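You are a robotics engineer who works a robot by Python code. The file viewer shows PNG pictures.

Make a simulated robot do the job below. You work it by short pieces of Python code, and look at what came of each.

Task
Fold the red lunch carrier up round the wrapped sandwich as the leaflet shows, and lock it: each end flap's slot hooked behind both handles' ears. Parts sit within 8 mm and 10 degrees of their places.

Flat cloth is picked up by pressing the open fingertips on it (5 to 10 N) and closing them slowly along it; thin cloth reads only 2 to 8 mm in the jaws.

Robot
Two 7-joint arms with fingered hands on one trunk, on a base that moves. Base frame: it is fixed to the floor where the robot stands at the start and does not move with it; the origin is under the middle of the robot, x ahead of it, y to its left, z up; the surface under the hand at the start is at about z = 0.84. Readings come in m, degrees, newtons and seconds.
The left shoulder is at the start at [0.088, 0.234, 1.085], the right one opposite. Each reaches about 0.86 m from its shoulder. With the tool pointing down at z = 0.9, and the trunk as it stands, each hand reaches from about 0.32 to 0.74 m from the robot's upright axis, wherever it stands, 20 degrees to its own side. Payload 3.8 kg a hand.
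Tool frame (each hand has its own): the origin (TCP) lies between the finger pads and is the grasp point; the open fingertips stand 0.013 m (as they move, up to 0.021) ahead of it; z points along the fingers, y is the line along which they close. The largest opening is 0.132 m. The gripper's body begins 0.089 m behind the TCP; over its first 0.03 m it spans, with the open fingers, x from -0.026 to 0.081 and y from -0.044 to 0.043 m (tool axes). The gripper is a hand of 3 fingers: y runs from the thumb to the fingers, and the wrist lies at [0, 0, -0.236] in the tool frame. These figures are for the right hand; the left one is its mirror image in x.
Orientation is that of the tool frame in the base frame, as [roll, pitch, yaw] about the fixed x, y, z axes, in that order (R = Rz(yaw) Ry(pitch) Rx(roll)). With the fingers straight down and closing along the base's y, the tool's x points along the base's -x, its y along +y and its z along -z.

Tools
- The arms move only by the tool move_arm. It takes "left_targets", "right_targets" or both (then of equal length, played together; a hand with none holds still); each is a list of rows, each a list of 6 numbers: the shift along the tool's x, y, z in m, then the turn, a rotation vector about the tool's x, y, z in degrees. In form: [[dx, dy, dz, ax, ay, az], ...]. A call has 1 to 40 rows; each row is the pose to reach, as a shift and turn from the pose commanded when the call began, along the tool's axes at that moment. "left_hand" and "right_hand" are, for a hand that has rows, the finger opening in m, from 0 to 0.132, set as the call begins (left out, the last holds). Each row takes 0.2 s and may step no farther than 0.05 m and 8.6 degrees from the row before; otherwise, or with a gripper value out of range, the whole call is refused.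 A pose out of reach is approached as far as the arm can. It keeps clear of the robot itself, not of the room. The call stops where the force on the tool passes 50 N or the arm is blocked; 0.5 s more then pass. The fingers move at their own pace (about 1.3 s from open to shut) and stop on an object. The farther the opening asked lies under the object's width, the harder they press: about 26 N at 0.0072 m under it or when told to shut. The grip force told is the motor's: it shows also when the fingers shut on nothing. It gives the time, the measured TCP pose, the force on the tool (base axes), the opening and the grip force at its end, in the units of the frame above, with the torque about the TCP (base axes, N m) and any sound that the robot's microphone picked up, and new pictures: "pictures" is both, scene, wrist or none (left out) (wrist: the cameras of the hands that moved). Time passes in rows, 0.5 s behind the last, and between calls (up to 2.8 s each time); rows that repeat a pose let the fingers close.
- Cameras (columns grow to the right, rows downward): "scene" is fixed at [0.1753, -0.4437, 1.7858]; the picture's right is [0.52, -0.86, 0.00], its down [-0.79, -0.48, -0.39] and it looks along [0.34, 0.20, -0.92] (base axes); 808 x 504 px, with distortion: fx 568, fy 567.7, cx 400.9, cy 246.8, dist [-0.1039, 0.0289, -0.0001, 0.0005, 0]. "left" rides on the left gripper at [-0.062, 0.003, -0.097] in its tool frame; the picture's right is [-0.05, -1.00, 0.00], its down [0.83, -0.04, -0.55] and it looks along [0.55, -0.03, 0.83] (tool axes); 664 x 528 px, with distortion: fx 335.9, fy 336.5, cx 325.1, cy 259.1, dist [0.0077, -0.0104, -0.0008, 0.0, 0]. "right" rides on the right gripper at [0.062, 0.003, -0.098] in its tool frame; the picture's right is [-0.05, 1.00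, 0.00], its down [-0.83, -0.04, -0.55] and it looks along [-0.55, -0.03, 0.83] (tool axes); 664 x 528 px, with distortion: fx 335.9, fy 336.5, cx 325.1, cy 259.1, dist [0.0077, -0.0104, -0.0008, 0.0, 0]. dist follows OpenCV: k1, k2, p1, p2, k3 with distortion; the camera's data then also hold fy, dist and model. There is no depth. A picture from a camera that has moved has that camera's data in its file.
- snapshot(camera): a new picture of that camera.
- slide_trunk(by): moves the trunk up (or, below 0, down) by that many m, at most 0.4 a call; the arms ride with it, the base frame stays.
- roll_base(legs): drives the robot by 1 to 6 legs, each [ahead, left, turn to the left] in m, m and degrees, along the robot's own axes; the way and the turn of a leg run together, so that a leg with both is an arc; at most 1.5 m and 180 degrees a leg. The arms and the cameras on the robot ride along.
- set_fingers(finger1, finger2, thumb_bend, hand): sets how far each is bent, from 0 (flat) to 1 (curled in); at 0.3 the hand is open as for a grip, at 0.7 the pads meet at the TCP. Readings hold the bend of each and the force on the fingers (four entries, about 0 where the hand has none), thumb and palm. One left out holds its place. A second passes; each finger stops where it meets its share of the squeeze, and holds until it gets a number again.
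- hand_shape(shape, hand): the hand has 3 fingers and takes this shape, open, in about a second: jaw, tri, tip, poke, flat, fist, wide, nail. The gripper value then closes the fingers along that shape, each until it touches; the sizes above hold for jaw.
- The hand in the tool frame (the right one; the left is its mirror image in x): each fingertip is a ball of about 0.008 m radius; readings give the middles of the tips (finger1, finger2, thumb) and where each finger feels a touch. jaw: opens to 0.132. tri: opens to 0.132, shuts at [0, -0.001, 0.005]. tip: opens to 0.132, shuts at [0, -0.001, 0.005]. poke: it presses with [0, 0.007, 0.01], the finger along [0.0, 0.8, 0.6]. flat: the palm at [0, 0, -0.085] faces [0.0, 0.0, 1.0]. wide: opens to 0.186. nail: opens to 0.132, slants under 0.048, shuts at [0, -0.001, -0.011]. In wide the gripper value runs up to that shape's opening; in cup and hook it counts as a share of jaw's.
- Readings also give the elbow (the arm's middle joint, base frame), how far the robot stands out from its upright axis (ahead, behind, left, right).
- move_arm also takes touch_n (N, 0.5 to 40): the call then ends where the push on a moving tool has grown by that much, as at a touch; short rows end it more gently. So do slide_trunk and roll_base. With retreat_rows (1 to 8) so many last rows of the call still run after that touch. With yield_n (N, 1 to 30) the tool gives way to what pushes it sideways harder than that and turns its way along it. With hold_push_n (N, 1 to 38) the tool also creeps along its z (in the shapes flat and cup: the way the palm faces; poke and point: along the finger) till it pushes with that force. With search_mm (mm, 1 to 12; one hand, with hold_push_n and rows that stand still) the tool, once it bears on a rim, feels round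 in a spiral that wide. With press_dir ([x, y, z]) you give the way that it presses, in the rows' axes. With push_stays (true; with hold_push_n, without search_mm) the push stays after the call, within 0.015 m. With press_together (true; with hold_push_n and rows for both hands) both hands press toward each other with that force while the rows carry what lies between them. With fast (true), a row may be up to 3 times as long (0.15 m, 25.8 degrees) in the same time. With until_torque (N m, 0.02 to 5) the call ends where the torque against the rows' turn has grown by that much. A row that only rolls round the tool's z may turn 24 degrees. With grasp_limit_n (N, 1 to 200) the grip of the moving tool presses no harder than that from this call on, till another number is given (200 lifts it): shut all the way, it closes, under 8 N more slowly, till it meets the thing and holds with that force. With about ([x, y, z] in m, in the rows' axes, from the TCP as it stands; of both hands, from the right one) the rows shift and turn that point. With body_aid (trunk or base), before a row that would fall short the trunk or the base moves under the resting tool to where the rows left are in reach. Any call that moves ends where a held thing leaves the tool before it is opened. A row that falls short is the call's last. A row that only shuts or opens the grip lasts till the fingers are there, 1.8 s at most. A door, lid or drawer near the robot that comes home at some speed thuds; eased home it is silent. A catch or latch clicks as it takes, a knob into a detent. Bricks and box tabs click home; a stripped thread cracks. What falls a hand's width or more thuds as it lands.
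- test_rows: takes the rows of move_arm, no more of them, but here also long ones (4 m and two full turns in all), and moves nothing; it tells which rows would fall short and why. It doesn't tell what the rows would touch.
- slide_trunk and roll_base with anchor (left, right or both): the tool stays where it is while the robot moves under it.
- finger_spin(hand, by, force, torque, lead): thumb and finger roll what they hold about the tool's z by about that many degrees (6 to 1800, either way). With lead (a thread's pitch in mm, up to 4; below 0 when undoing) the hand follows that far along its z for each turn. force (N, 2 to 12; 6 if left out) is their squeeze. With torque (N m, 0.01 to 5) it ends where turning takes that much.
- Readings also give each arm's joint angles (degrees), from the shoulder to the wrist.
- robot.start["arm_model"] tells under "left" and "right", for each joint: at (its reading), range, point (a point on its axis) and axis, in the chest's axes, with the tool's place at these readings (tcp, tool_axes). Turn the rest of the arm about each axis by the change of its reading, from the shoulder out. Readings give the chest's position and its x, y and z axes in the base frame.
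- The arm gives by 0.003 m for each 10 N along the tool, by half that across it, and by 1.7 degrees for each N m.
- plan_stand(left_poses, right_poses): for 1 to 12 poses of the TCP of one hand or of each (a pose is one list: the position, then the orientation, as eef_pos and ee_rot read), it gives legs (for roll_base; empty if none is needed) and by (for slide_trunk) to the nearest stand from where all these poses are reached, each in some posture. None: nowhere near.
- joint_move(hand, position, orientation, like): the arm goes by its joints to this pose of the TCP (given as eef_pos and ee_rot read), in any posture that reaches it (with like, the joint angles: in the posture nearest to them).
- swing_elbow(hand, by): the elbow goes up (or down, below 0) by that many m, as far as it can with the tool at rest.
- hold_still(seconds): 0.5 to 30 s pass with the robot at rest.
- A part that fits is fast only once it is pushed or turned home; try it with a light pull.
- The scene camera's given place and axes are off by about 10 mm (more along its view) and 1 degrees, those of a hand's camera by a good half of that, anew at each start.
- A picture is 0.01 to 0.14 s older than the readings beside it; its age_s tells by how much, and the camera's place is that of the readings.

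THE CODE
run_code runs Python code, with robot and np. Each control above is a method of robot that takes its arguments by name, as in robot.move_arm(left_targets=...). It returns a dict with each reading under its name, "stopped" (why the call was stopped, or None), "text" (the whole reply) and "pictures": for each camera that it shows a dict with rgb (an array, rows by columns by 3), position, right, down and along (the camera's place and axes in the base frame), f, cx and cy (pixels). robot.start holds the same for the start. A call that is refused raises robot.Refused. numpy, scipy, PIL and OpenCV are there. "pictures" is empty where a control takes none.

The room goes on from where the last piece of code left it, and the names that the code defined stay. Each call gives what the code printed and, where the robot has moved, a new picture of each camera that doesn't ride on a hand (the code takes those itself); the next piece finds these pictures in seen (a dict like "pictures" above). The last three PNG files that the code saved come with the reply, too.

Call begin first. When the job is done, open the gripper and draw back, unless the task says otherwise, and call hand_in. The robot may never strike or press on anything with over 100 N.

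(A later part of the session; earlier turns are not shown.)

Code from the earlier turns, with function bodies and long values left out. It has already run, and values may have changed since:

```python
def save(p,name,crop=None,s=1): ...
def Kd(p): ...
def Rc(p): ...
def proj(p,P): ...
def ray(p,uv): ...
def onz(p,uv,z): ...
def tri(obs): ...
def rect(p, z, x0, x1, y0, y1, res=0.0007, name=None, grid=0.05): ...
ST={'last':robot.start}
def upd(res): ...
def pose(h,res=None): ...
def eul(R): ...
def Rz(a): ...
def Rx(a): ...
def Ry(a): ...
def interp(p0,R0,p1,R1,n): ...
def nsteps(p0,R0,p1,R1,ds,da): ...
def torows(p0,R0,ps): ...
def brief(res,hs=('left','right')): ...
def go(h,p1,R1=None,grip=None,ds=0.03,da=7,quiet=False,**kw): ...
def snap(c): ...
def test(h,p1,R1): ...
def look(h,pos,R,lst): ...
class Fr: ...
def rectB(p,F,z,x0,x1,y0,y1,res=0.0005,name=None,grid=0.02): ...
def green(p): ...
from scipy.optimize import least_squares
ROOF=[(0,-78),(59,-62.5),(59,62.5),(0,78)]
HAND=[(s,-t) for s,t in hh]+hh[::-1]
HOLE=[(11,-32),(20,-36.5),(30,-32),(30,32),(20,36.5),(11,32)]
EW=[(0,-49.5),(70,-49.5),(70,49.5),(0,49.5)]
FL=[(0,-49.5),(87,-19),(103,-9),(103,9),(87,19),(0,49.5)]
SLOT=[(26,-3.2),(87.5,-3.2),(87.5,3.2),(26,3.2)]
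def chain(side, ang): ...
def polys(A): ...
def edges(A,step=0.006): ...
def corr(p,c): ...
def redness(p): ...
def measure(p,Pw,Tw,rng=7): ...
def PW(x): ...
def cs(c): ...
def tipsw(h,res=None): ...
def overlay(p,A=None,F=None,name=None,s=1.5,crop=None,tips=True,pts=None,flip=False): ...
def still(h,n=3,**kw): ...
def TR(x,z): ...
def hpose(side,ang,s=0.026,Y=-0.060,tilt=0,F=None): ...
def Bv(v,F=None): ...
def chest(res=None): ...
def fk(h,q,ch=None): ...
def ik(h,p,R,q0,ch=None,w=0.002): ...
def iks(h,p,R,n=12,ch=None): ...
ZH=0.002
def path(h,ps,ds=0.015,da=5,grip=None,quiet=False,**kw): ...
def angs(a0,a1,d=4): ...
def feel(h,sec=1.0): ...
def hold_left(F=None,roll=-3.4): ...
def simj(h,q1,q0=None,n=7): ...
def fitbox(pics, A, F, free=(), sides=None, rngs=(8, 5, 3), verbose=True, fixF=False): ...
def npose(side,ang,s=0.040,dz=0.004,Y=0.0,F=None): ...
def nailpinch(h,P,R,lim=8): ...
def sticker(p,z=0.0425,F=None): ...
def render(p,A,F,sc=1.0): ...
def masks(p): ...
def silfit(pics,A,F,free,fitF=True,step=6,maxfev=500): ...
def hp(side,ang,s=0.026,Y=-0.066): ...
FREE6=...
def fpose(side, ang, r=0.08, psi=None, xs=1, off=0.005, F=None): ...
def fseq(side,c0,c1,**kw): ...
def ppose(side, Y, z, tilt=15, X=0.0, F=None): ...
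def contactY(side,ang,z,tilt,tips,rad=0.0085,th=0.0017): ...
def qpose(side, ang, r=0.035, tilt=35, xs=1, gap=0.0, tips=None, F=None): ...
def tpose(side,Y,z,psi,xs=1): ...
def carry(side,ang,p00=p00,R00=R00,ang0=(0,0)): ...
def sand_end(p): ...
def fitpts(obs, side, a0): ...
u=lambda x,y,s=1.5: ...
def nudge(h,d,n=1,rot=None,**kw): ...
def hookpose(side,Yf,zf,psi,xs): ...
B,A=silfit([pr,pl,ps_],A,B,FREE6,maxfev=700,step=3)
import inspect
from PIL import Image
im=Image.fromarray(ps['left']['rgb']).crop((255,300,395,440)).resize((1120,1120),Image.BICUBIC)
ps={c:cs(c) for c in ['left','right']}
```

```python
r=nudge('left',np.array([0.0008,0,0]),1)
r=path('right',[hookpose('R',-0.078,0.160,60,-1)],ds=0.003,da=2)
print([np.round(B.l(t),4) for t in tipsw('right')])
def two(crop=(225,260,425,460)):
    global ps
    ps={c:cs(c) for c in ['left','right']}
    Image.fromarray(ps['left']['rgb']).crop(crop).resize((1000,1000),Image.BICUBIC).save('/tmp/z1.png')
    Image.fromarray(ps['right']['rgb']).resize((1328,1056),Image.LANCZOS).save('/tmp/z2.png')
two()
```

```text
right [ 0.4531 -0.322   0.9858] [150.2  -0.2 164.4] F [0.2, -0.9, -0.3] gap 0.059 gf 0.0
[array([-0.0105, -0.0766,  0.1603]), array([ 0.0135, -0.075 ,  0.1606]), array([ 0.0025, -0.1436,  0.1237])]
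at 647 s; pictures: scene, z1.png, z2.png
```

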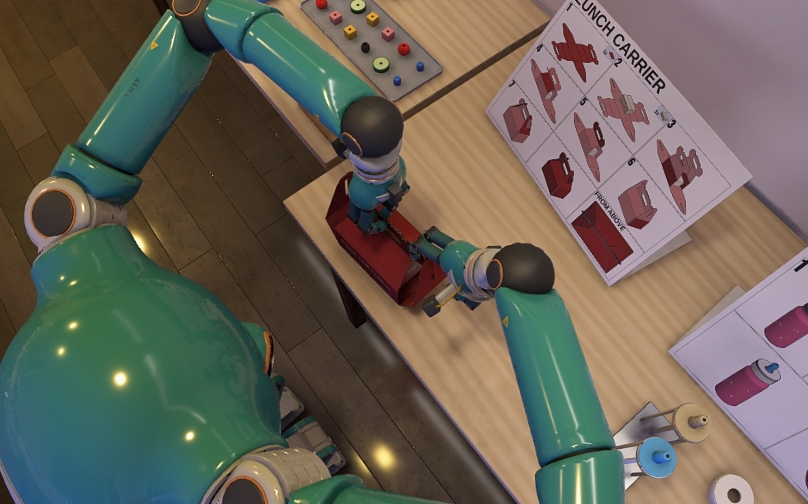

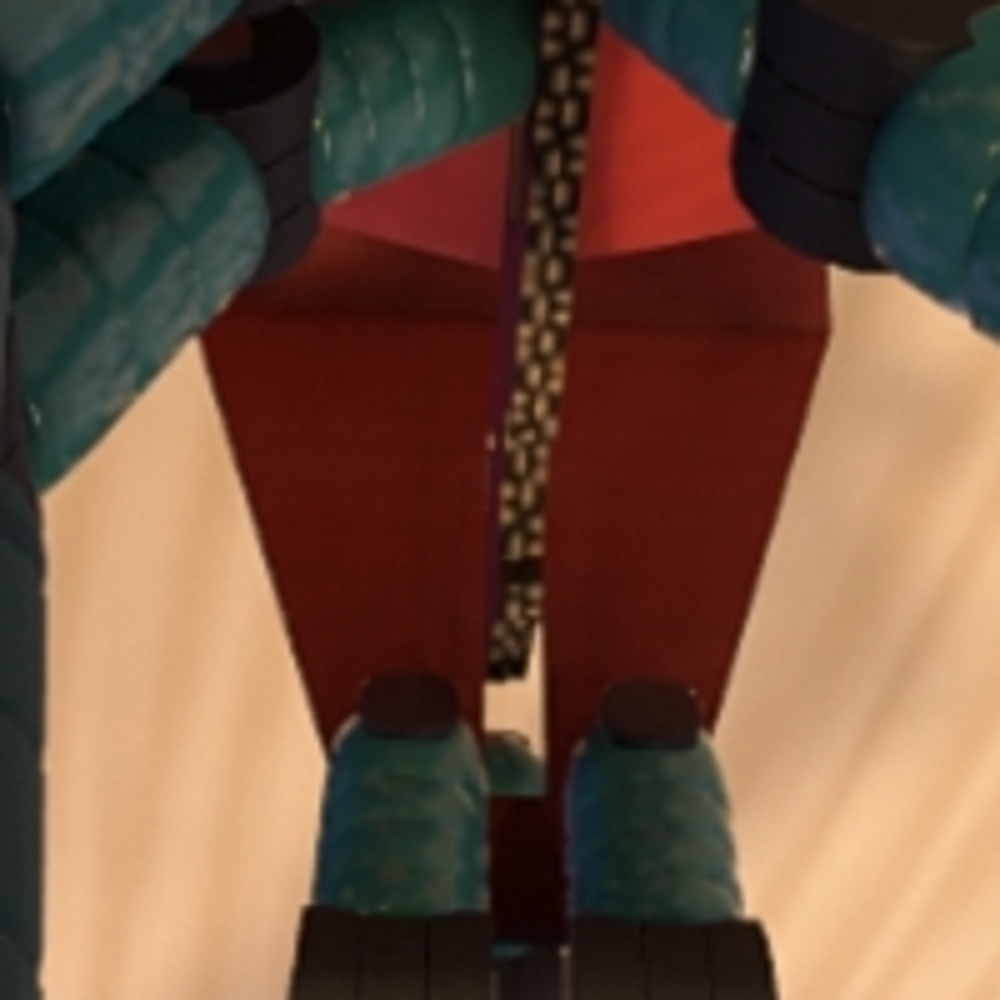

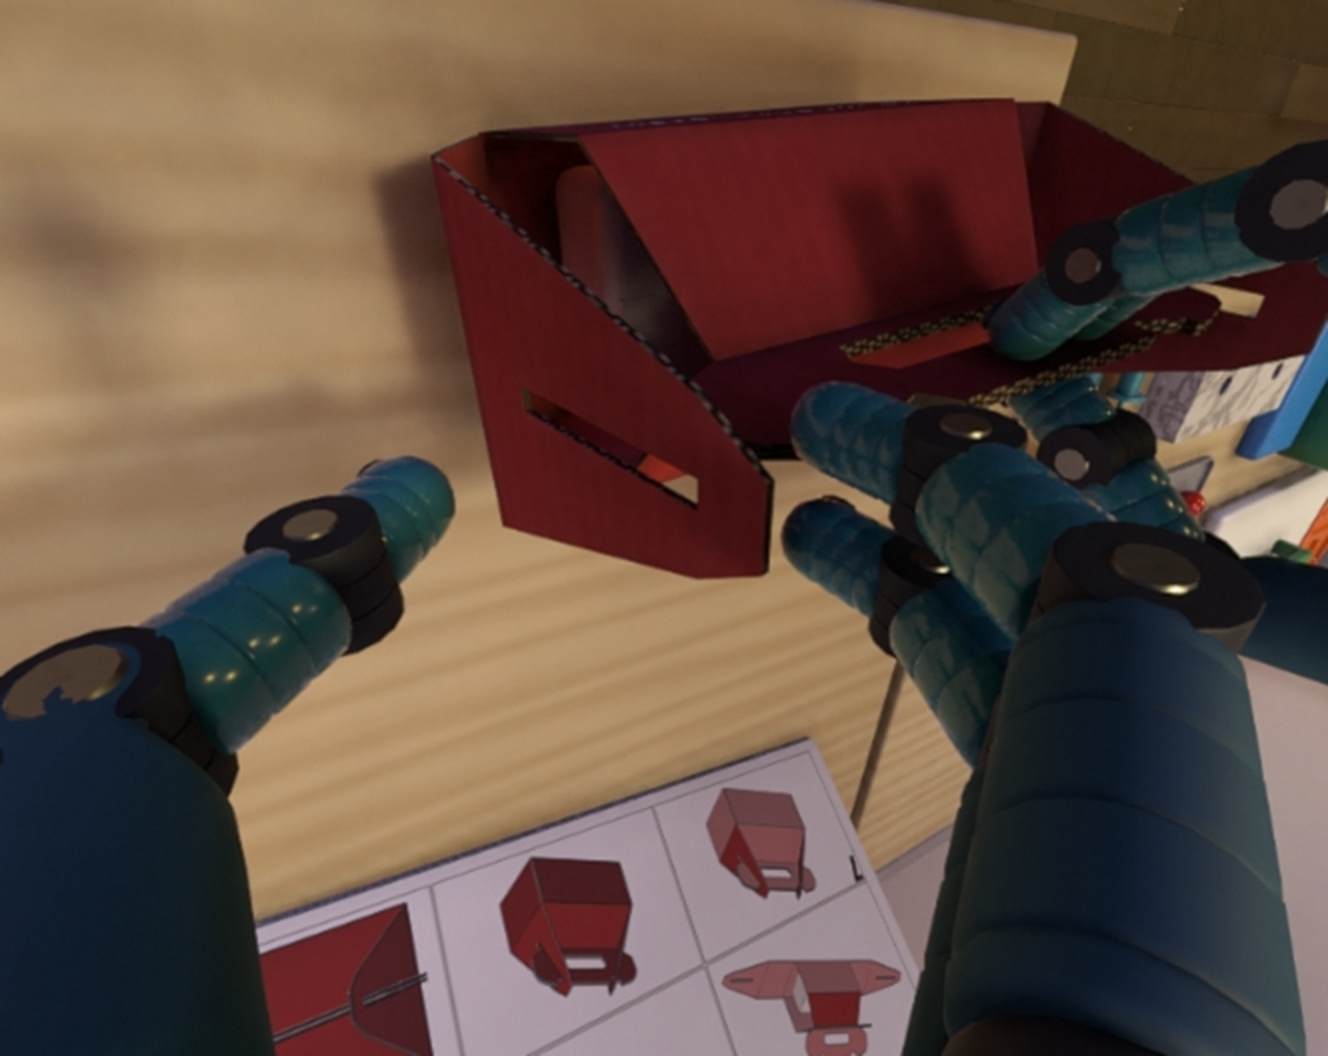

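```python
import copy
def P3(side,ang,k,s,w,F=None):
    o,ds_,dw_=chain(side,ang)[k]
    return o+ds_*s/1000+dw_*w/1000
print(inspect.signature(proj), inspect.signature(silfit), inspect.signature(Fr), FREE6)
pr=ps['right']
def fitR(obs,side,a0,dB=False):
    def res_(x):
        out=[]
        for pic,k,s,w,uv in obs:
            Pl=P3(side,x[:2],k,s,w)
            if dB: Pl=Pl+x[2:5]/1000
            out+=list(np.ravel(proj(pic,B.w(Pl)))[:2]-np.array(uv))
        if dB: out+=list(x[2:5]*0.3)
        return np.array(out)
    x0=np.array(list(a0)+([0,0,0] if dB else []),float)
    so=least_squares(res_,x0); return np.round(so.x,1),np.round(so.fun,1)
h2=lambda x,y:((x+0.5)/2-0.5,(y+0.5)/2-0.5)
obs=[(pr,1,0,-49.5,h2(433,158)),(pr,1,0,49.5,h2(505,525)),(pr,1,103,-9,h2(770,480)),(pr,1,103,9,h2(766,572)),(pr,1,87,19,h2(697,577)),(pr,1,87.5,3.2,h2(698,506)),(pr,1,26,-3.2,h2(524,390))]
print(fitR(obs,'R',[62,36])); print(fitR(obs,'R',[62,36],True))
A['R']=list(fitR(obs,'R',[62,36])[0])
overlay(pr,A,name='/tmp/o1.png',s=2); overlay(ps['left'],A,name='/tmp/o2.png',s=2)
```

```text
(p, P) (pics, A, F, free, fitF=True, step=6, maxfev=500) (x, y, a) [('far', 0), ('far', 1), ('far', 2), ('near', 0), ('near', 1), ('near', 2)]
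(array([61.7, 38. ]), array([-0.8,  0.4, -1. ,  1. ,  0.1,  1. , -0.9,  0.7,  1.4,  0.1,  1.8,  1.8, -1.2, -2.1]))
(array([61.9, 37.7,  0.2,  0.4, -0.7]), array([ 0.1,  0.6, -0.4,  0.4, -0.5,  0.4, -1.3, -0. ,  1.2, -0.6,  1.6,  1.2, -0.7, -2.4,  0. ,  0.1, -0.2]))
at 647 s; pictures: o1.png, o2.png
```

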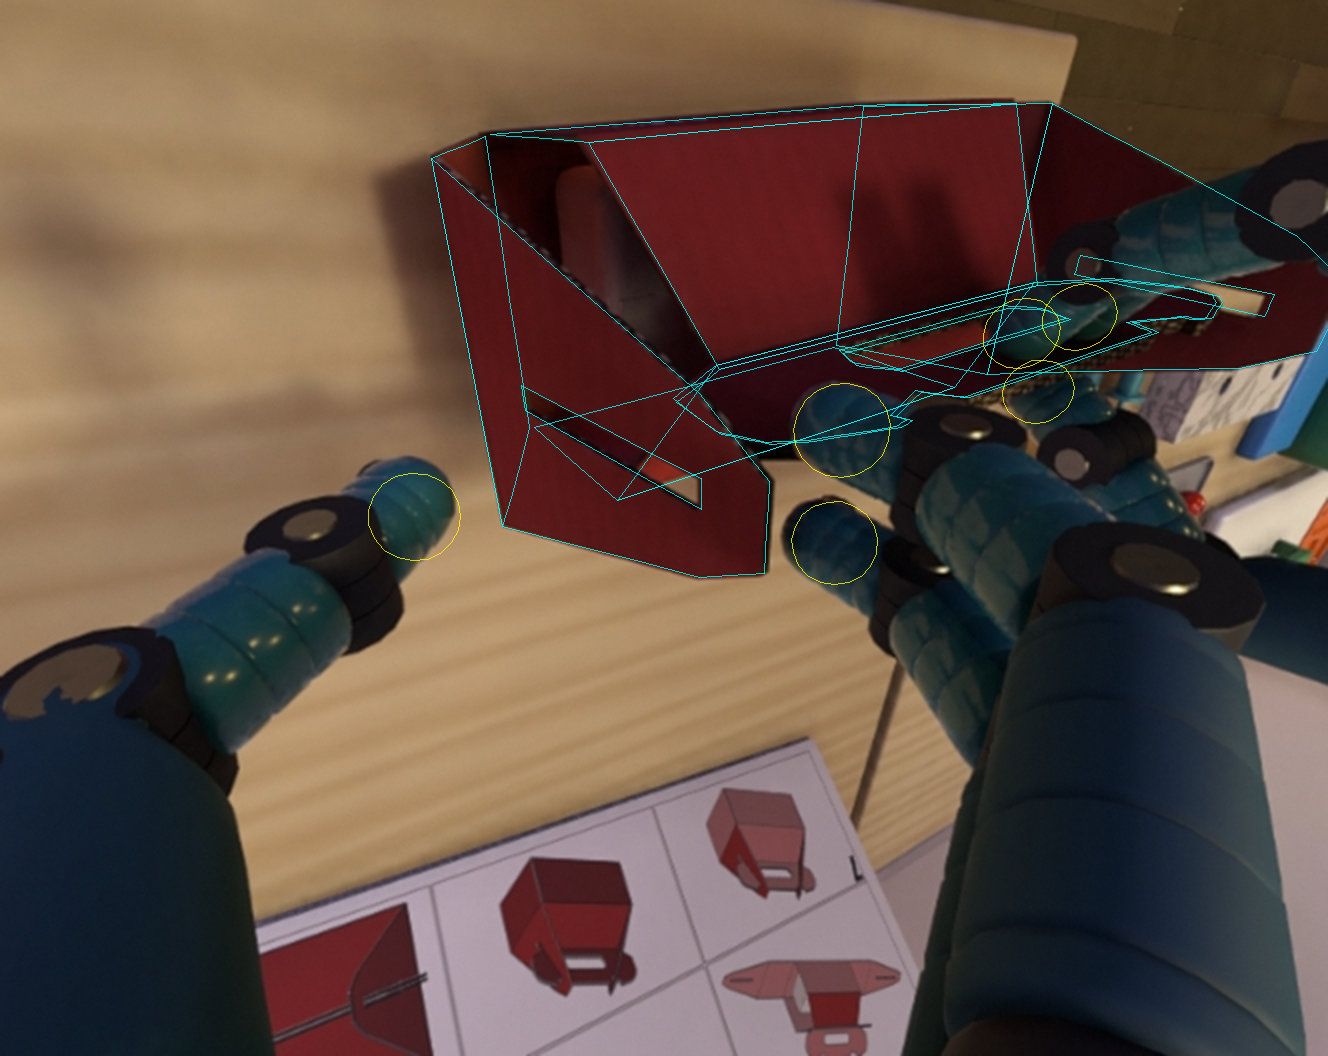

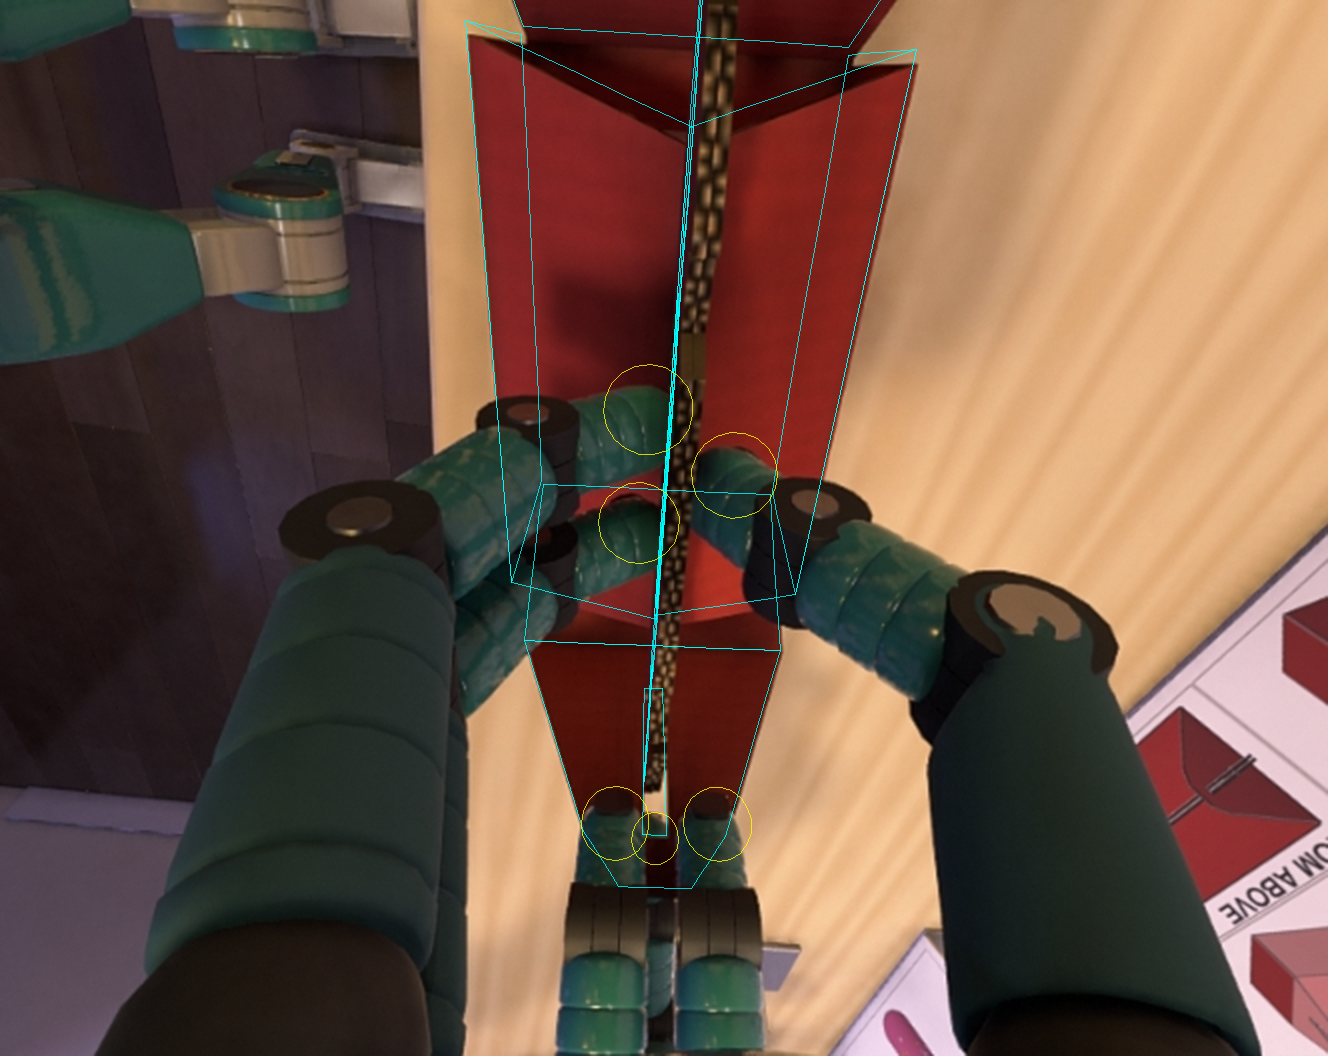

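```python
A['R']=[61.8,37.8]
def fp(side,Yf,zf,psi,xs,gap=0.0,X=0.0):
    R=hookpose(side,Yf,zf,psi,xs)[1]
    return B.w(np.array([X,Yf,zf]))-R@np.array([0,gap/2+0.008,0.005]),R
w1=[hookpose('R',-0.078,0.185,60,-1),hookpose('R',-0.10,0.195,58,-1),hookpose('R',-0.15,0.19,52,-1)]
w2=[fp('R',-0.165,0.13,38,-1),fp('R',-0.145,0.066,25,-1)]
print(np.round(B.l(w2[1][0]),3), np.round(B.l(w2[1][0]-0.236*w2[1][1][:,2]),3))
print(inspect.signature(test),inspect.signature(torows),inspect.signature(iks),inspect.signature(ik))
r=path('right',w1,ds=0.012,da=4)
print(test('right',*w2[1]))
```

```text
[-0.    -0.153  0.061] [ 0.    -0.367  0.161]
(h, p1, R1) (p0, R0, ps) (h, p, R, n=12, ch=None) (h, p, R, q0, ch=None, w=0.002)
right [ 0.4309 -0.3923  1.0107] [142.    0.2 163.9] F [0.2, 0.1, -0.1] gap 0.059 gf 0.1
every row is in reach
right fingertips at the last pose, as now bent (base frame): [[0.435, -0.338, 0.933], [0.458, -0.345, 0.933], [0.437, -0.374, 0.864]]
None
at 650 s; pictures: scene
```

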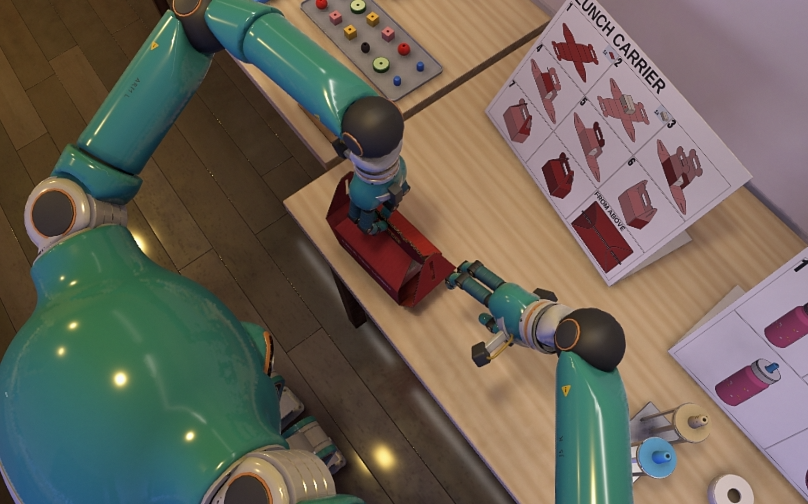

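```python
r=still('right',4,right_hand=0.003)
w2=[fp('R',-0.155,0.13,42,-1),fp('R',-0.140,0.066,30,-1)]
r=path('right',w2,ds=0.015,da=4)
print([np.round(B.l(t),4) for t in tipsw('right')])
two()
```

```text
right [ 0.4309 -0.3921  1.0107] [142.1   0.1 163.8] F [1.1, 0.1, 0.5] gap 0.0027 gf 0.1
right [ 0.4419 -0.3577  0.9015] [119.8   0.1 164.1] F [-0.2, -0.4, 0.1] gap 0.0027 gf 0.1
[array([-0.011 , -0.1394,  0.0683]), array([ 0.0128, -0.1395,  0.0677]), array([ 0.0008, -0.1503,  0.0508])]
at 655 s; pictures: scene, z1.png, z2.png
```

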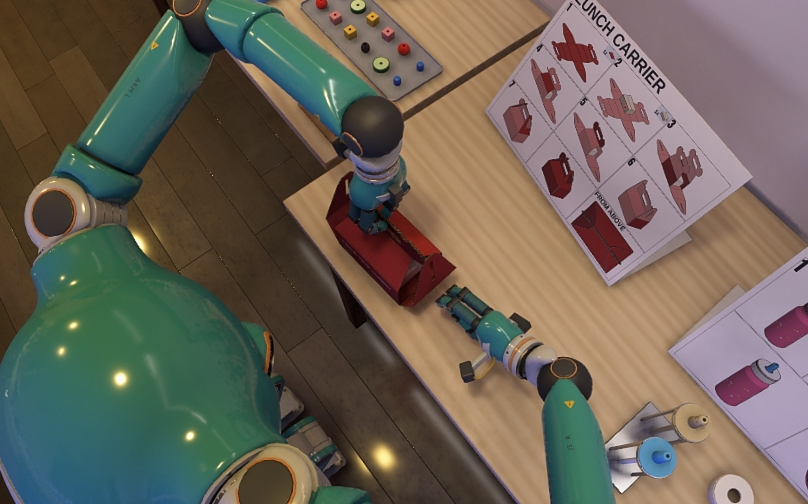

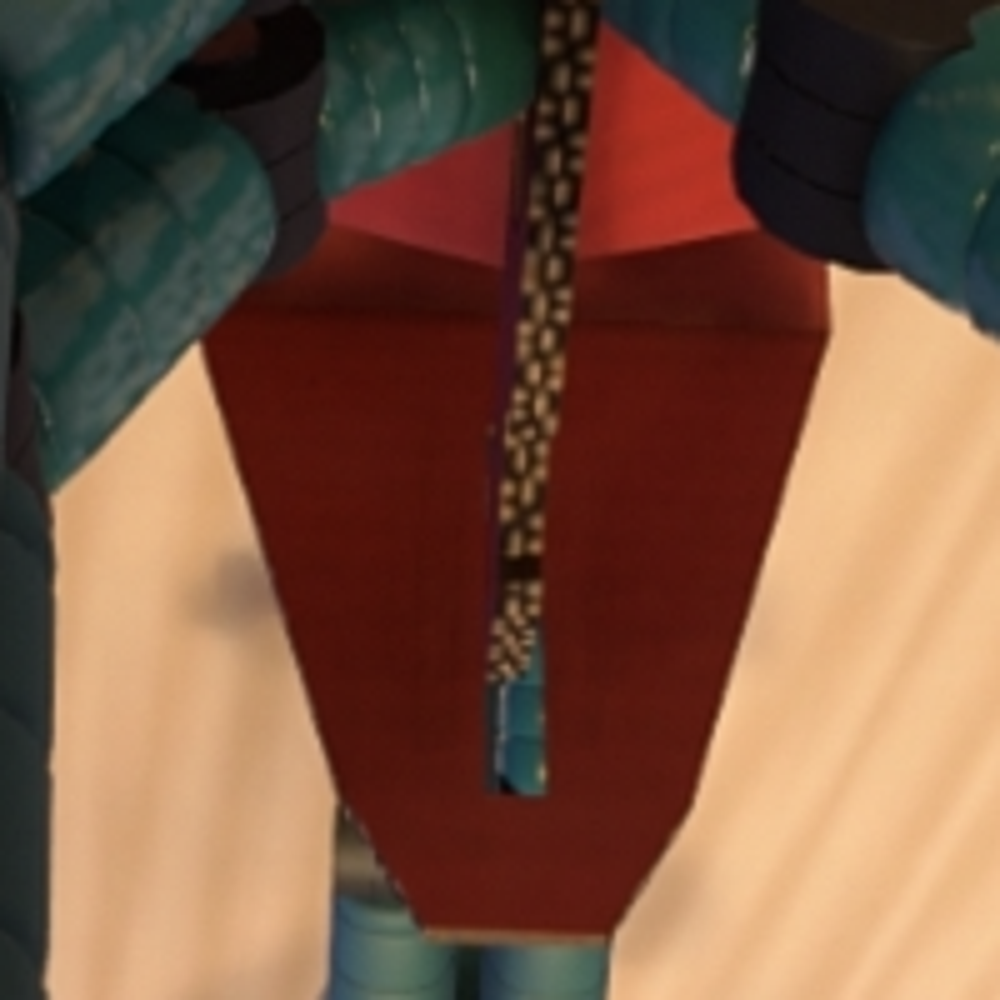

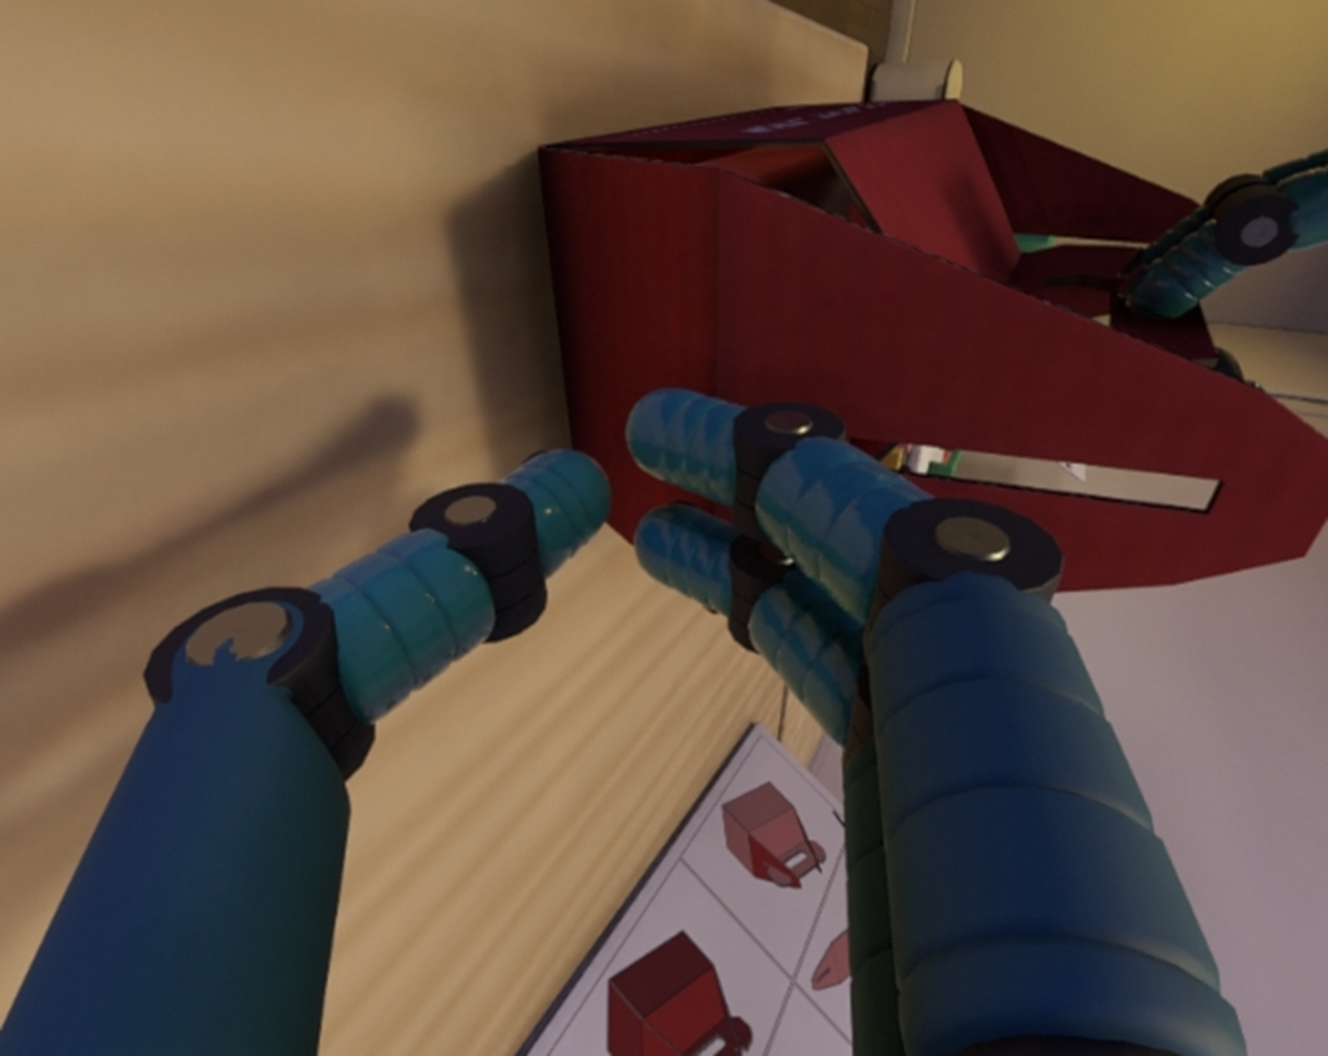

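```python
r=nudge('right',np.array([-0.0009,0.014,0]),4)
r=nudge('right',np.array([0,0.012,0]),8)
print(brief(r) if False else '', [np.round(B.l(t),4) for t in tipsw('right')], r.get('text')[-400:])
two()
```

```text
[array([-0.0117, -0.1135,  0.07  ]), array([ 0.012 , -0.1136,  0.0695]), array([ 0.    , -0.1245,  0.0526])] -105.4, 116.9, -12.1, 37.5, 81.3]
right_elbow: [0.1513, -0.6388, 1.159]
right joints allow a turn about the tool's z of: [120.0, -300.0]
trunk travel left (down, up): [-0.391, 0.091]
robot x, y, heading: [0.0786, -0.0761, -17.4]
stands out: [0.485, 0.28, 0.349, 0.589]
chest position: [0.1111, -0.0901, 1.092]
chest axes: [[0.8648, -0.2727, -0.4216], [0.3007, 0.9537, 0.0], [0.4021, -0.1268, 0.9068]]
at 658 s; pictures: scene, z1.png, z2.png
```

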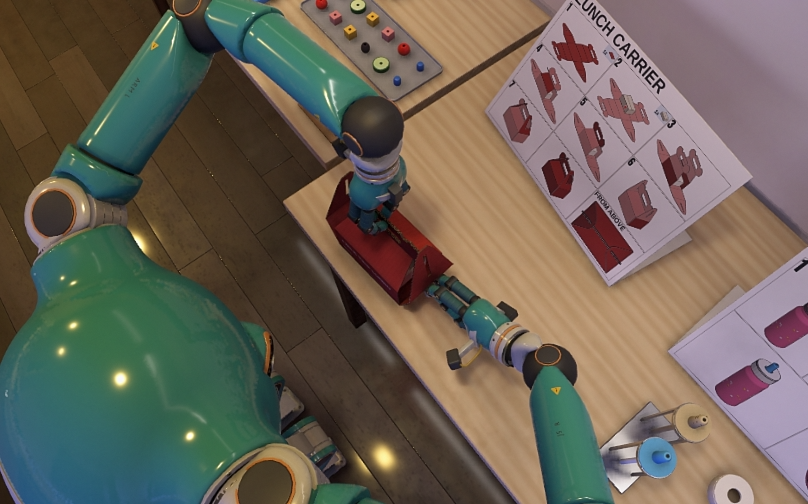

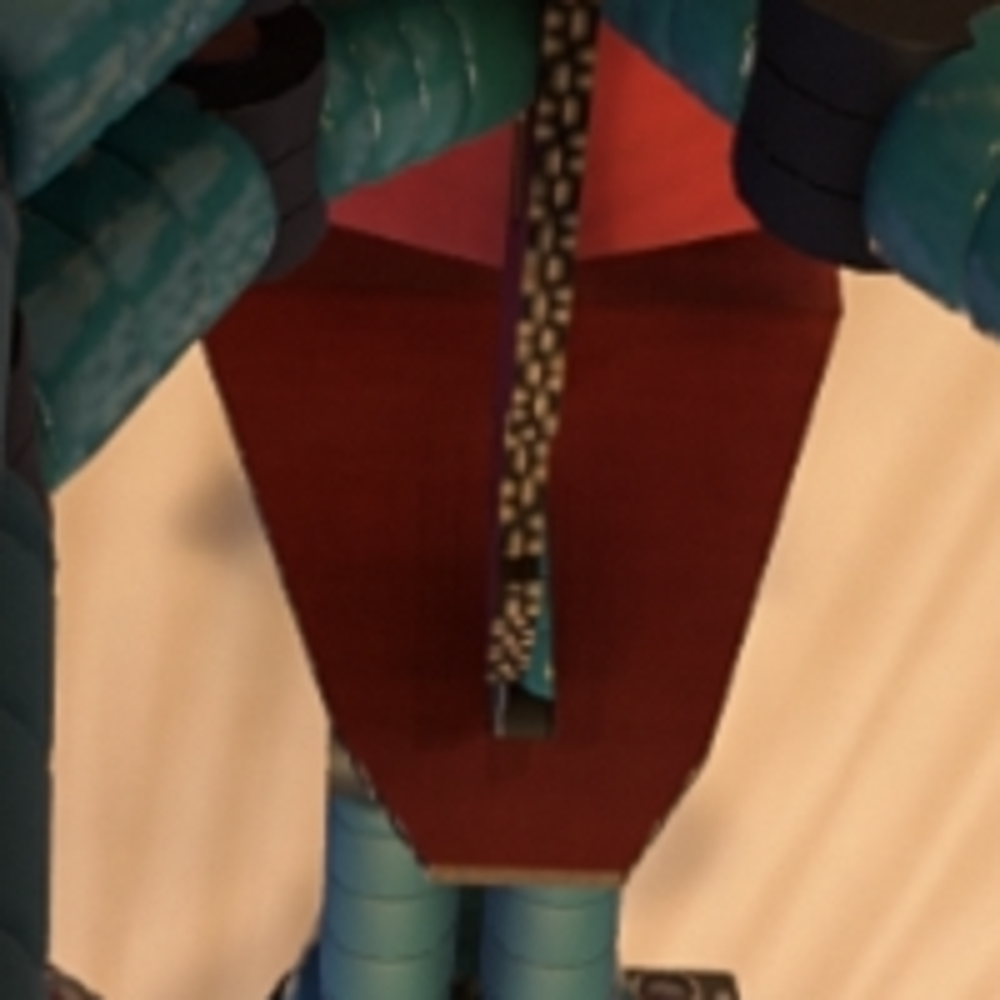

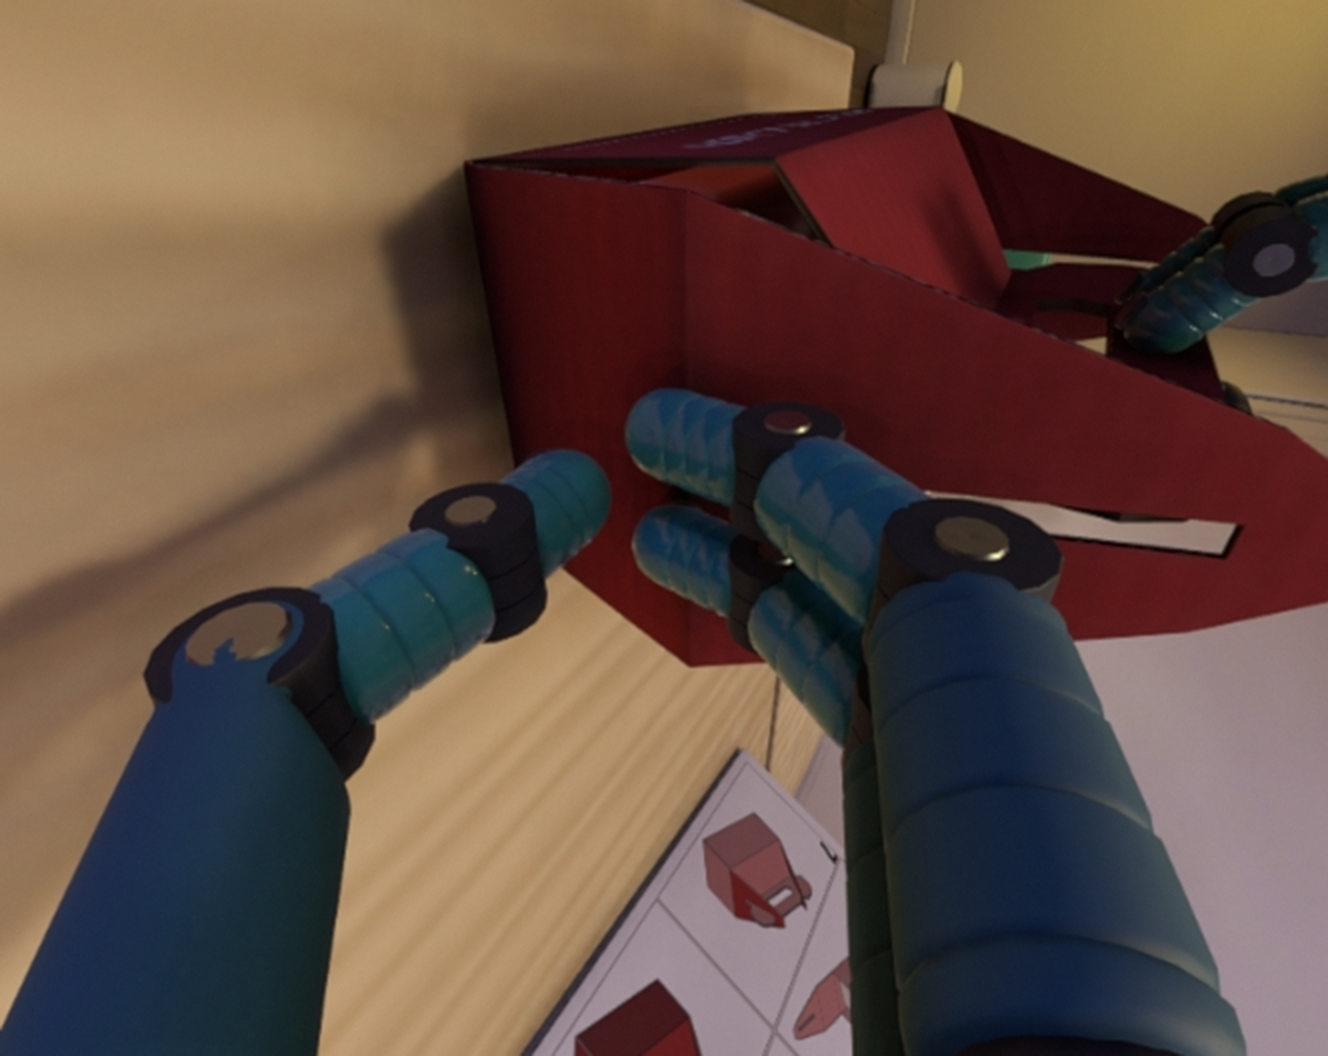

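```python
print(B.l(pose('left')[0]))
r=nudge('left',np.array([0.002,0,0]),3)
print(B.l(pose('left')[0]))
two()
```

```text
[0.0013 0.0086 0.1461]
[0.0019 0.0088 0.1463]
at 659 s; pictures: scene, z1.png, z2.png
```

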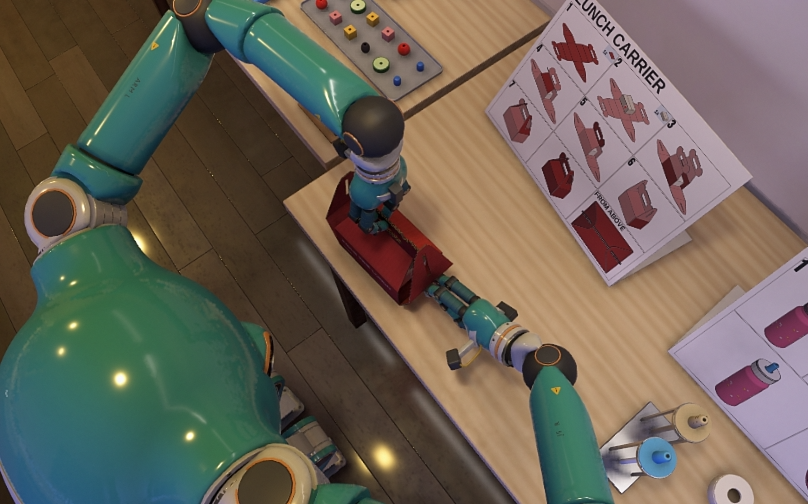

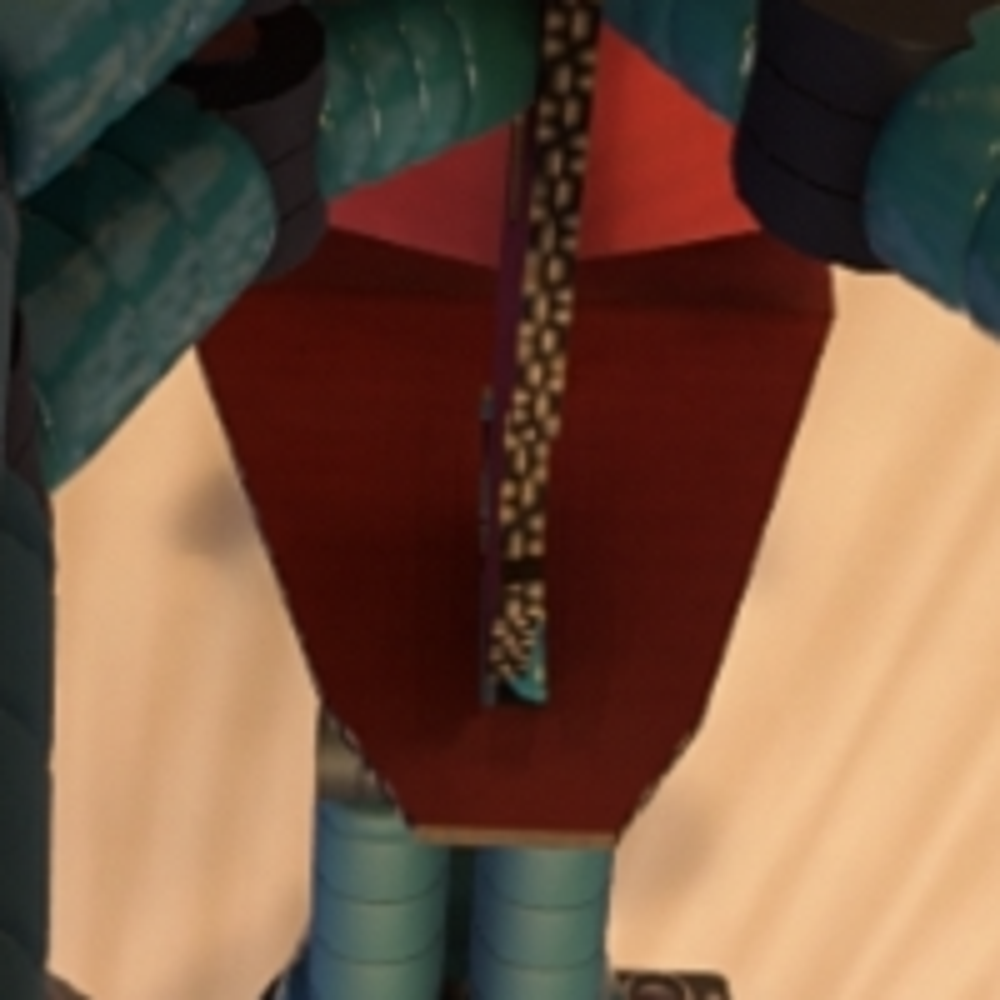

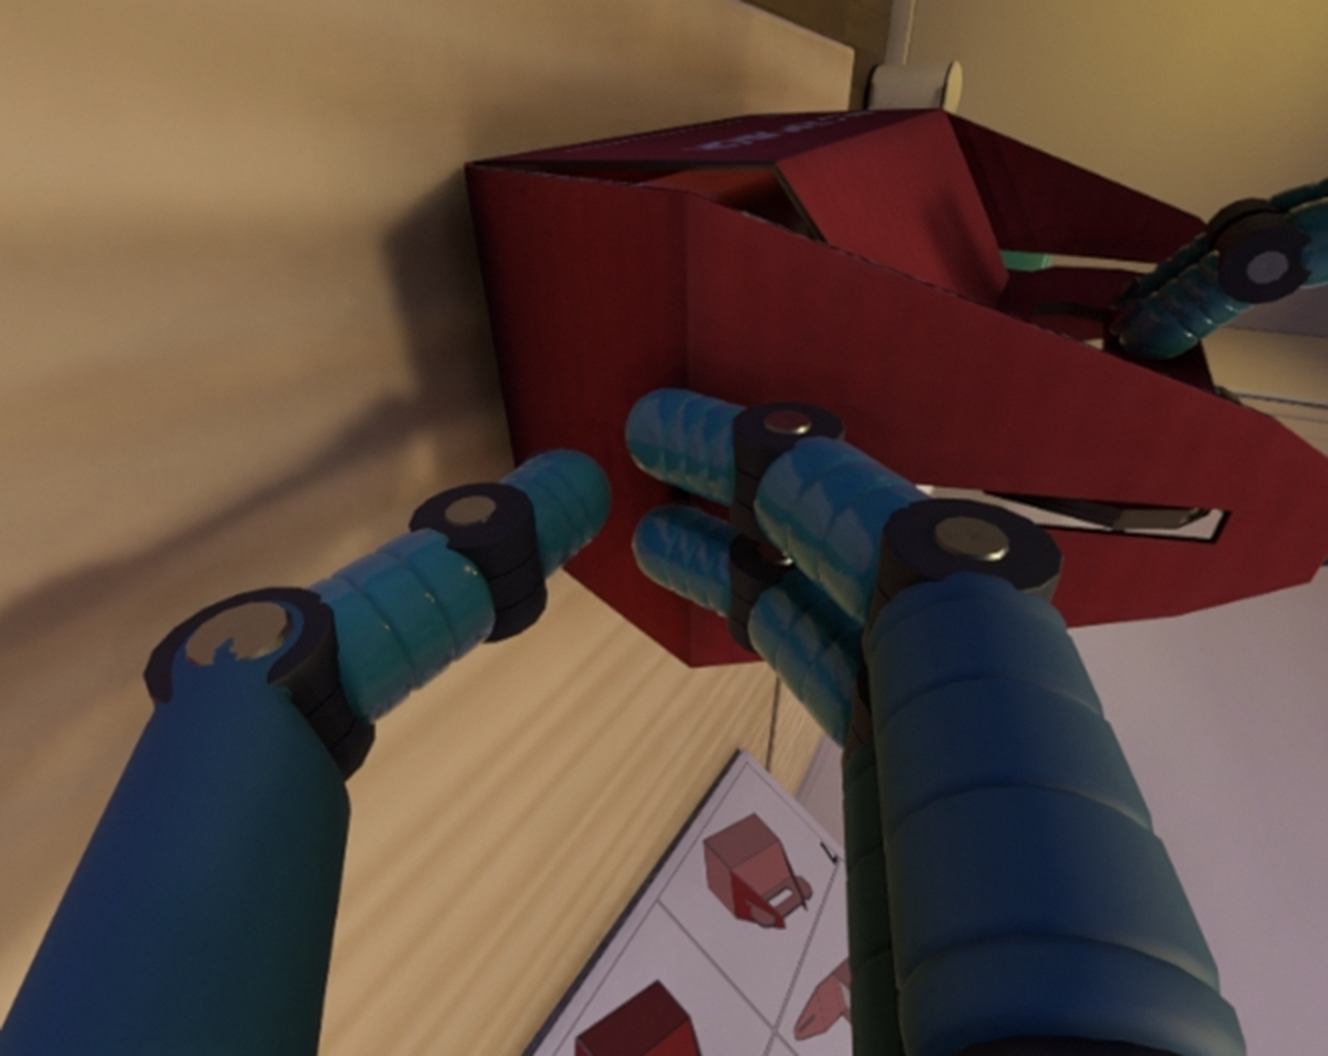

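```python
def ff():
    out={}
    for h in ['left','right']:
        L_=ST['last']
        ks=[k for k in L_ if h in k and 'force' in k]
        out[h]={k:np.round(L_[k],1).tolist() for k in ks}
    return out
r=feel('right',1.0); print(ff())
r=nudge('right',np.array([0,0.016,-0.001]),10)
r=feel('right',1.0); print(ff())
print([np.round(B.l(t),4) for t in tipsw('right')])
two()
```

```text
feel right F(box) [-0.45 -0.23 -0.3 ] M [-0.026 -0.018 -0.01 ] [0.0, 0.0, 0.1, 0.1, 0.1, 0.0] tcp [-0.0003 -0.123   0.0631]
{'left': {'left_ft_force': [0.3, 0.5, 1.5], 'left_mean force': [-0.3, 0.1, 0.4], 'left_finger_force': 11.6, 'left_finger forces': [4.4, 4.1, 0.1, 0.1, 8.3, 0.0]}, 'right': {'right_ft_force': [-0.5, -0.1, -0.3], 'right_mean force': [0.2, -0.2, -0.2], 'right_finger_force': 0.1, 'right_finger forces': [0.0, 0.0, 0.1, 0.1, 0.1, 0.0]}}
  feel right F(box) [-0.25 -3.5   0.2 ] M [0.025 0.059 0.02 ] [2.2, 1.1, 0.0, 0.1, 0.0, 0.1] tcp [ 0.0005 -0.1073  0.0601]
{'left': {'left_ft_force': [0.3, 2.2, 0.9], 'left_mean force': [0.6, 3.1, 1.0], 'left_finger_force': 11.8, 'left_finger forces': [4.7, 4.1, 0.0, 0.1, 8.5, 0.0]}, 'right': {'right_ft_force': [-1.2, -3.3, 0.2], 'right_mean force': [-0.8, -3.6, 0.5], 'right_finger_force': 0.1, 'right_finger forces': [2.2, 1.1, 0.0, 0.1, 0.0, 0.1]}}
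[array([-0.0109, -0.0977,  0.0662]), array([ 0.0131, -0.0978,  0.0658]), array([ 0.0005, -0.1086,  0.0494])]
at 663 s; pictures: scene, z1.png, z2.png
```

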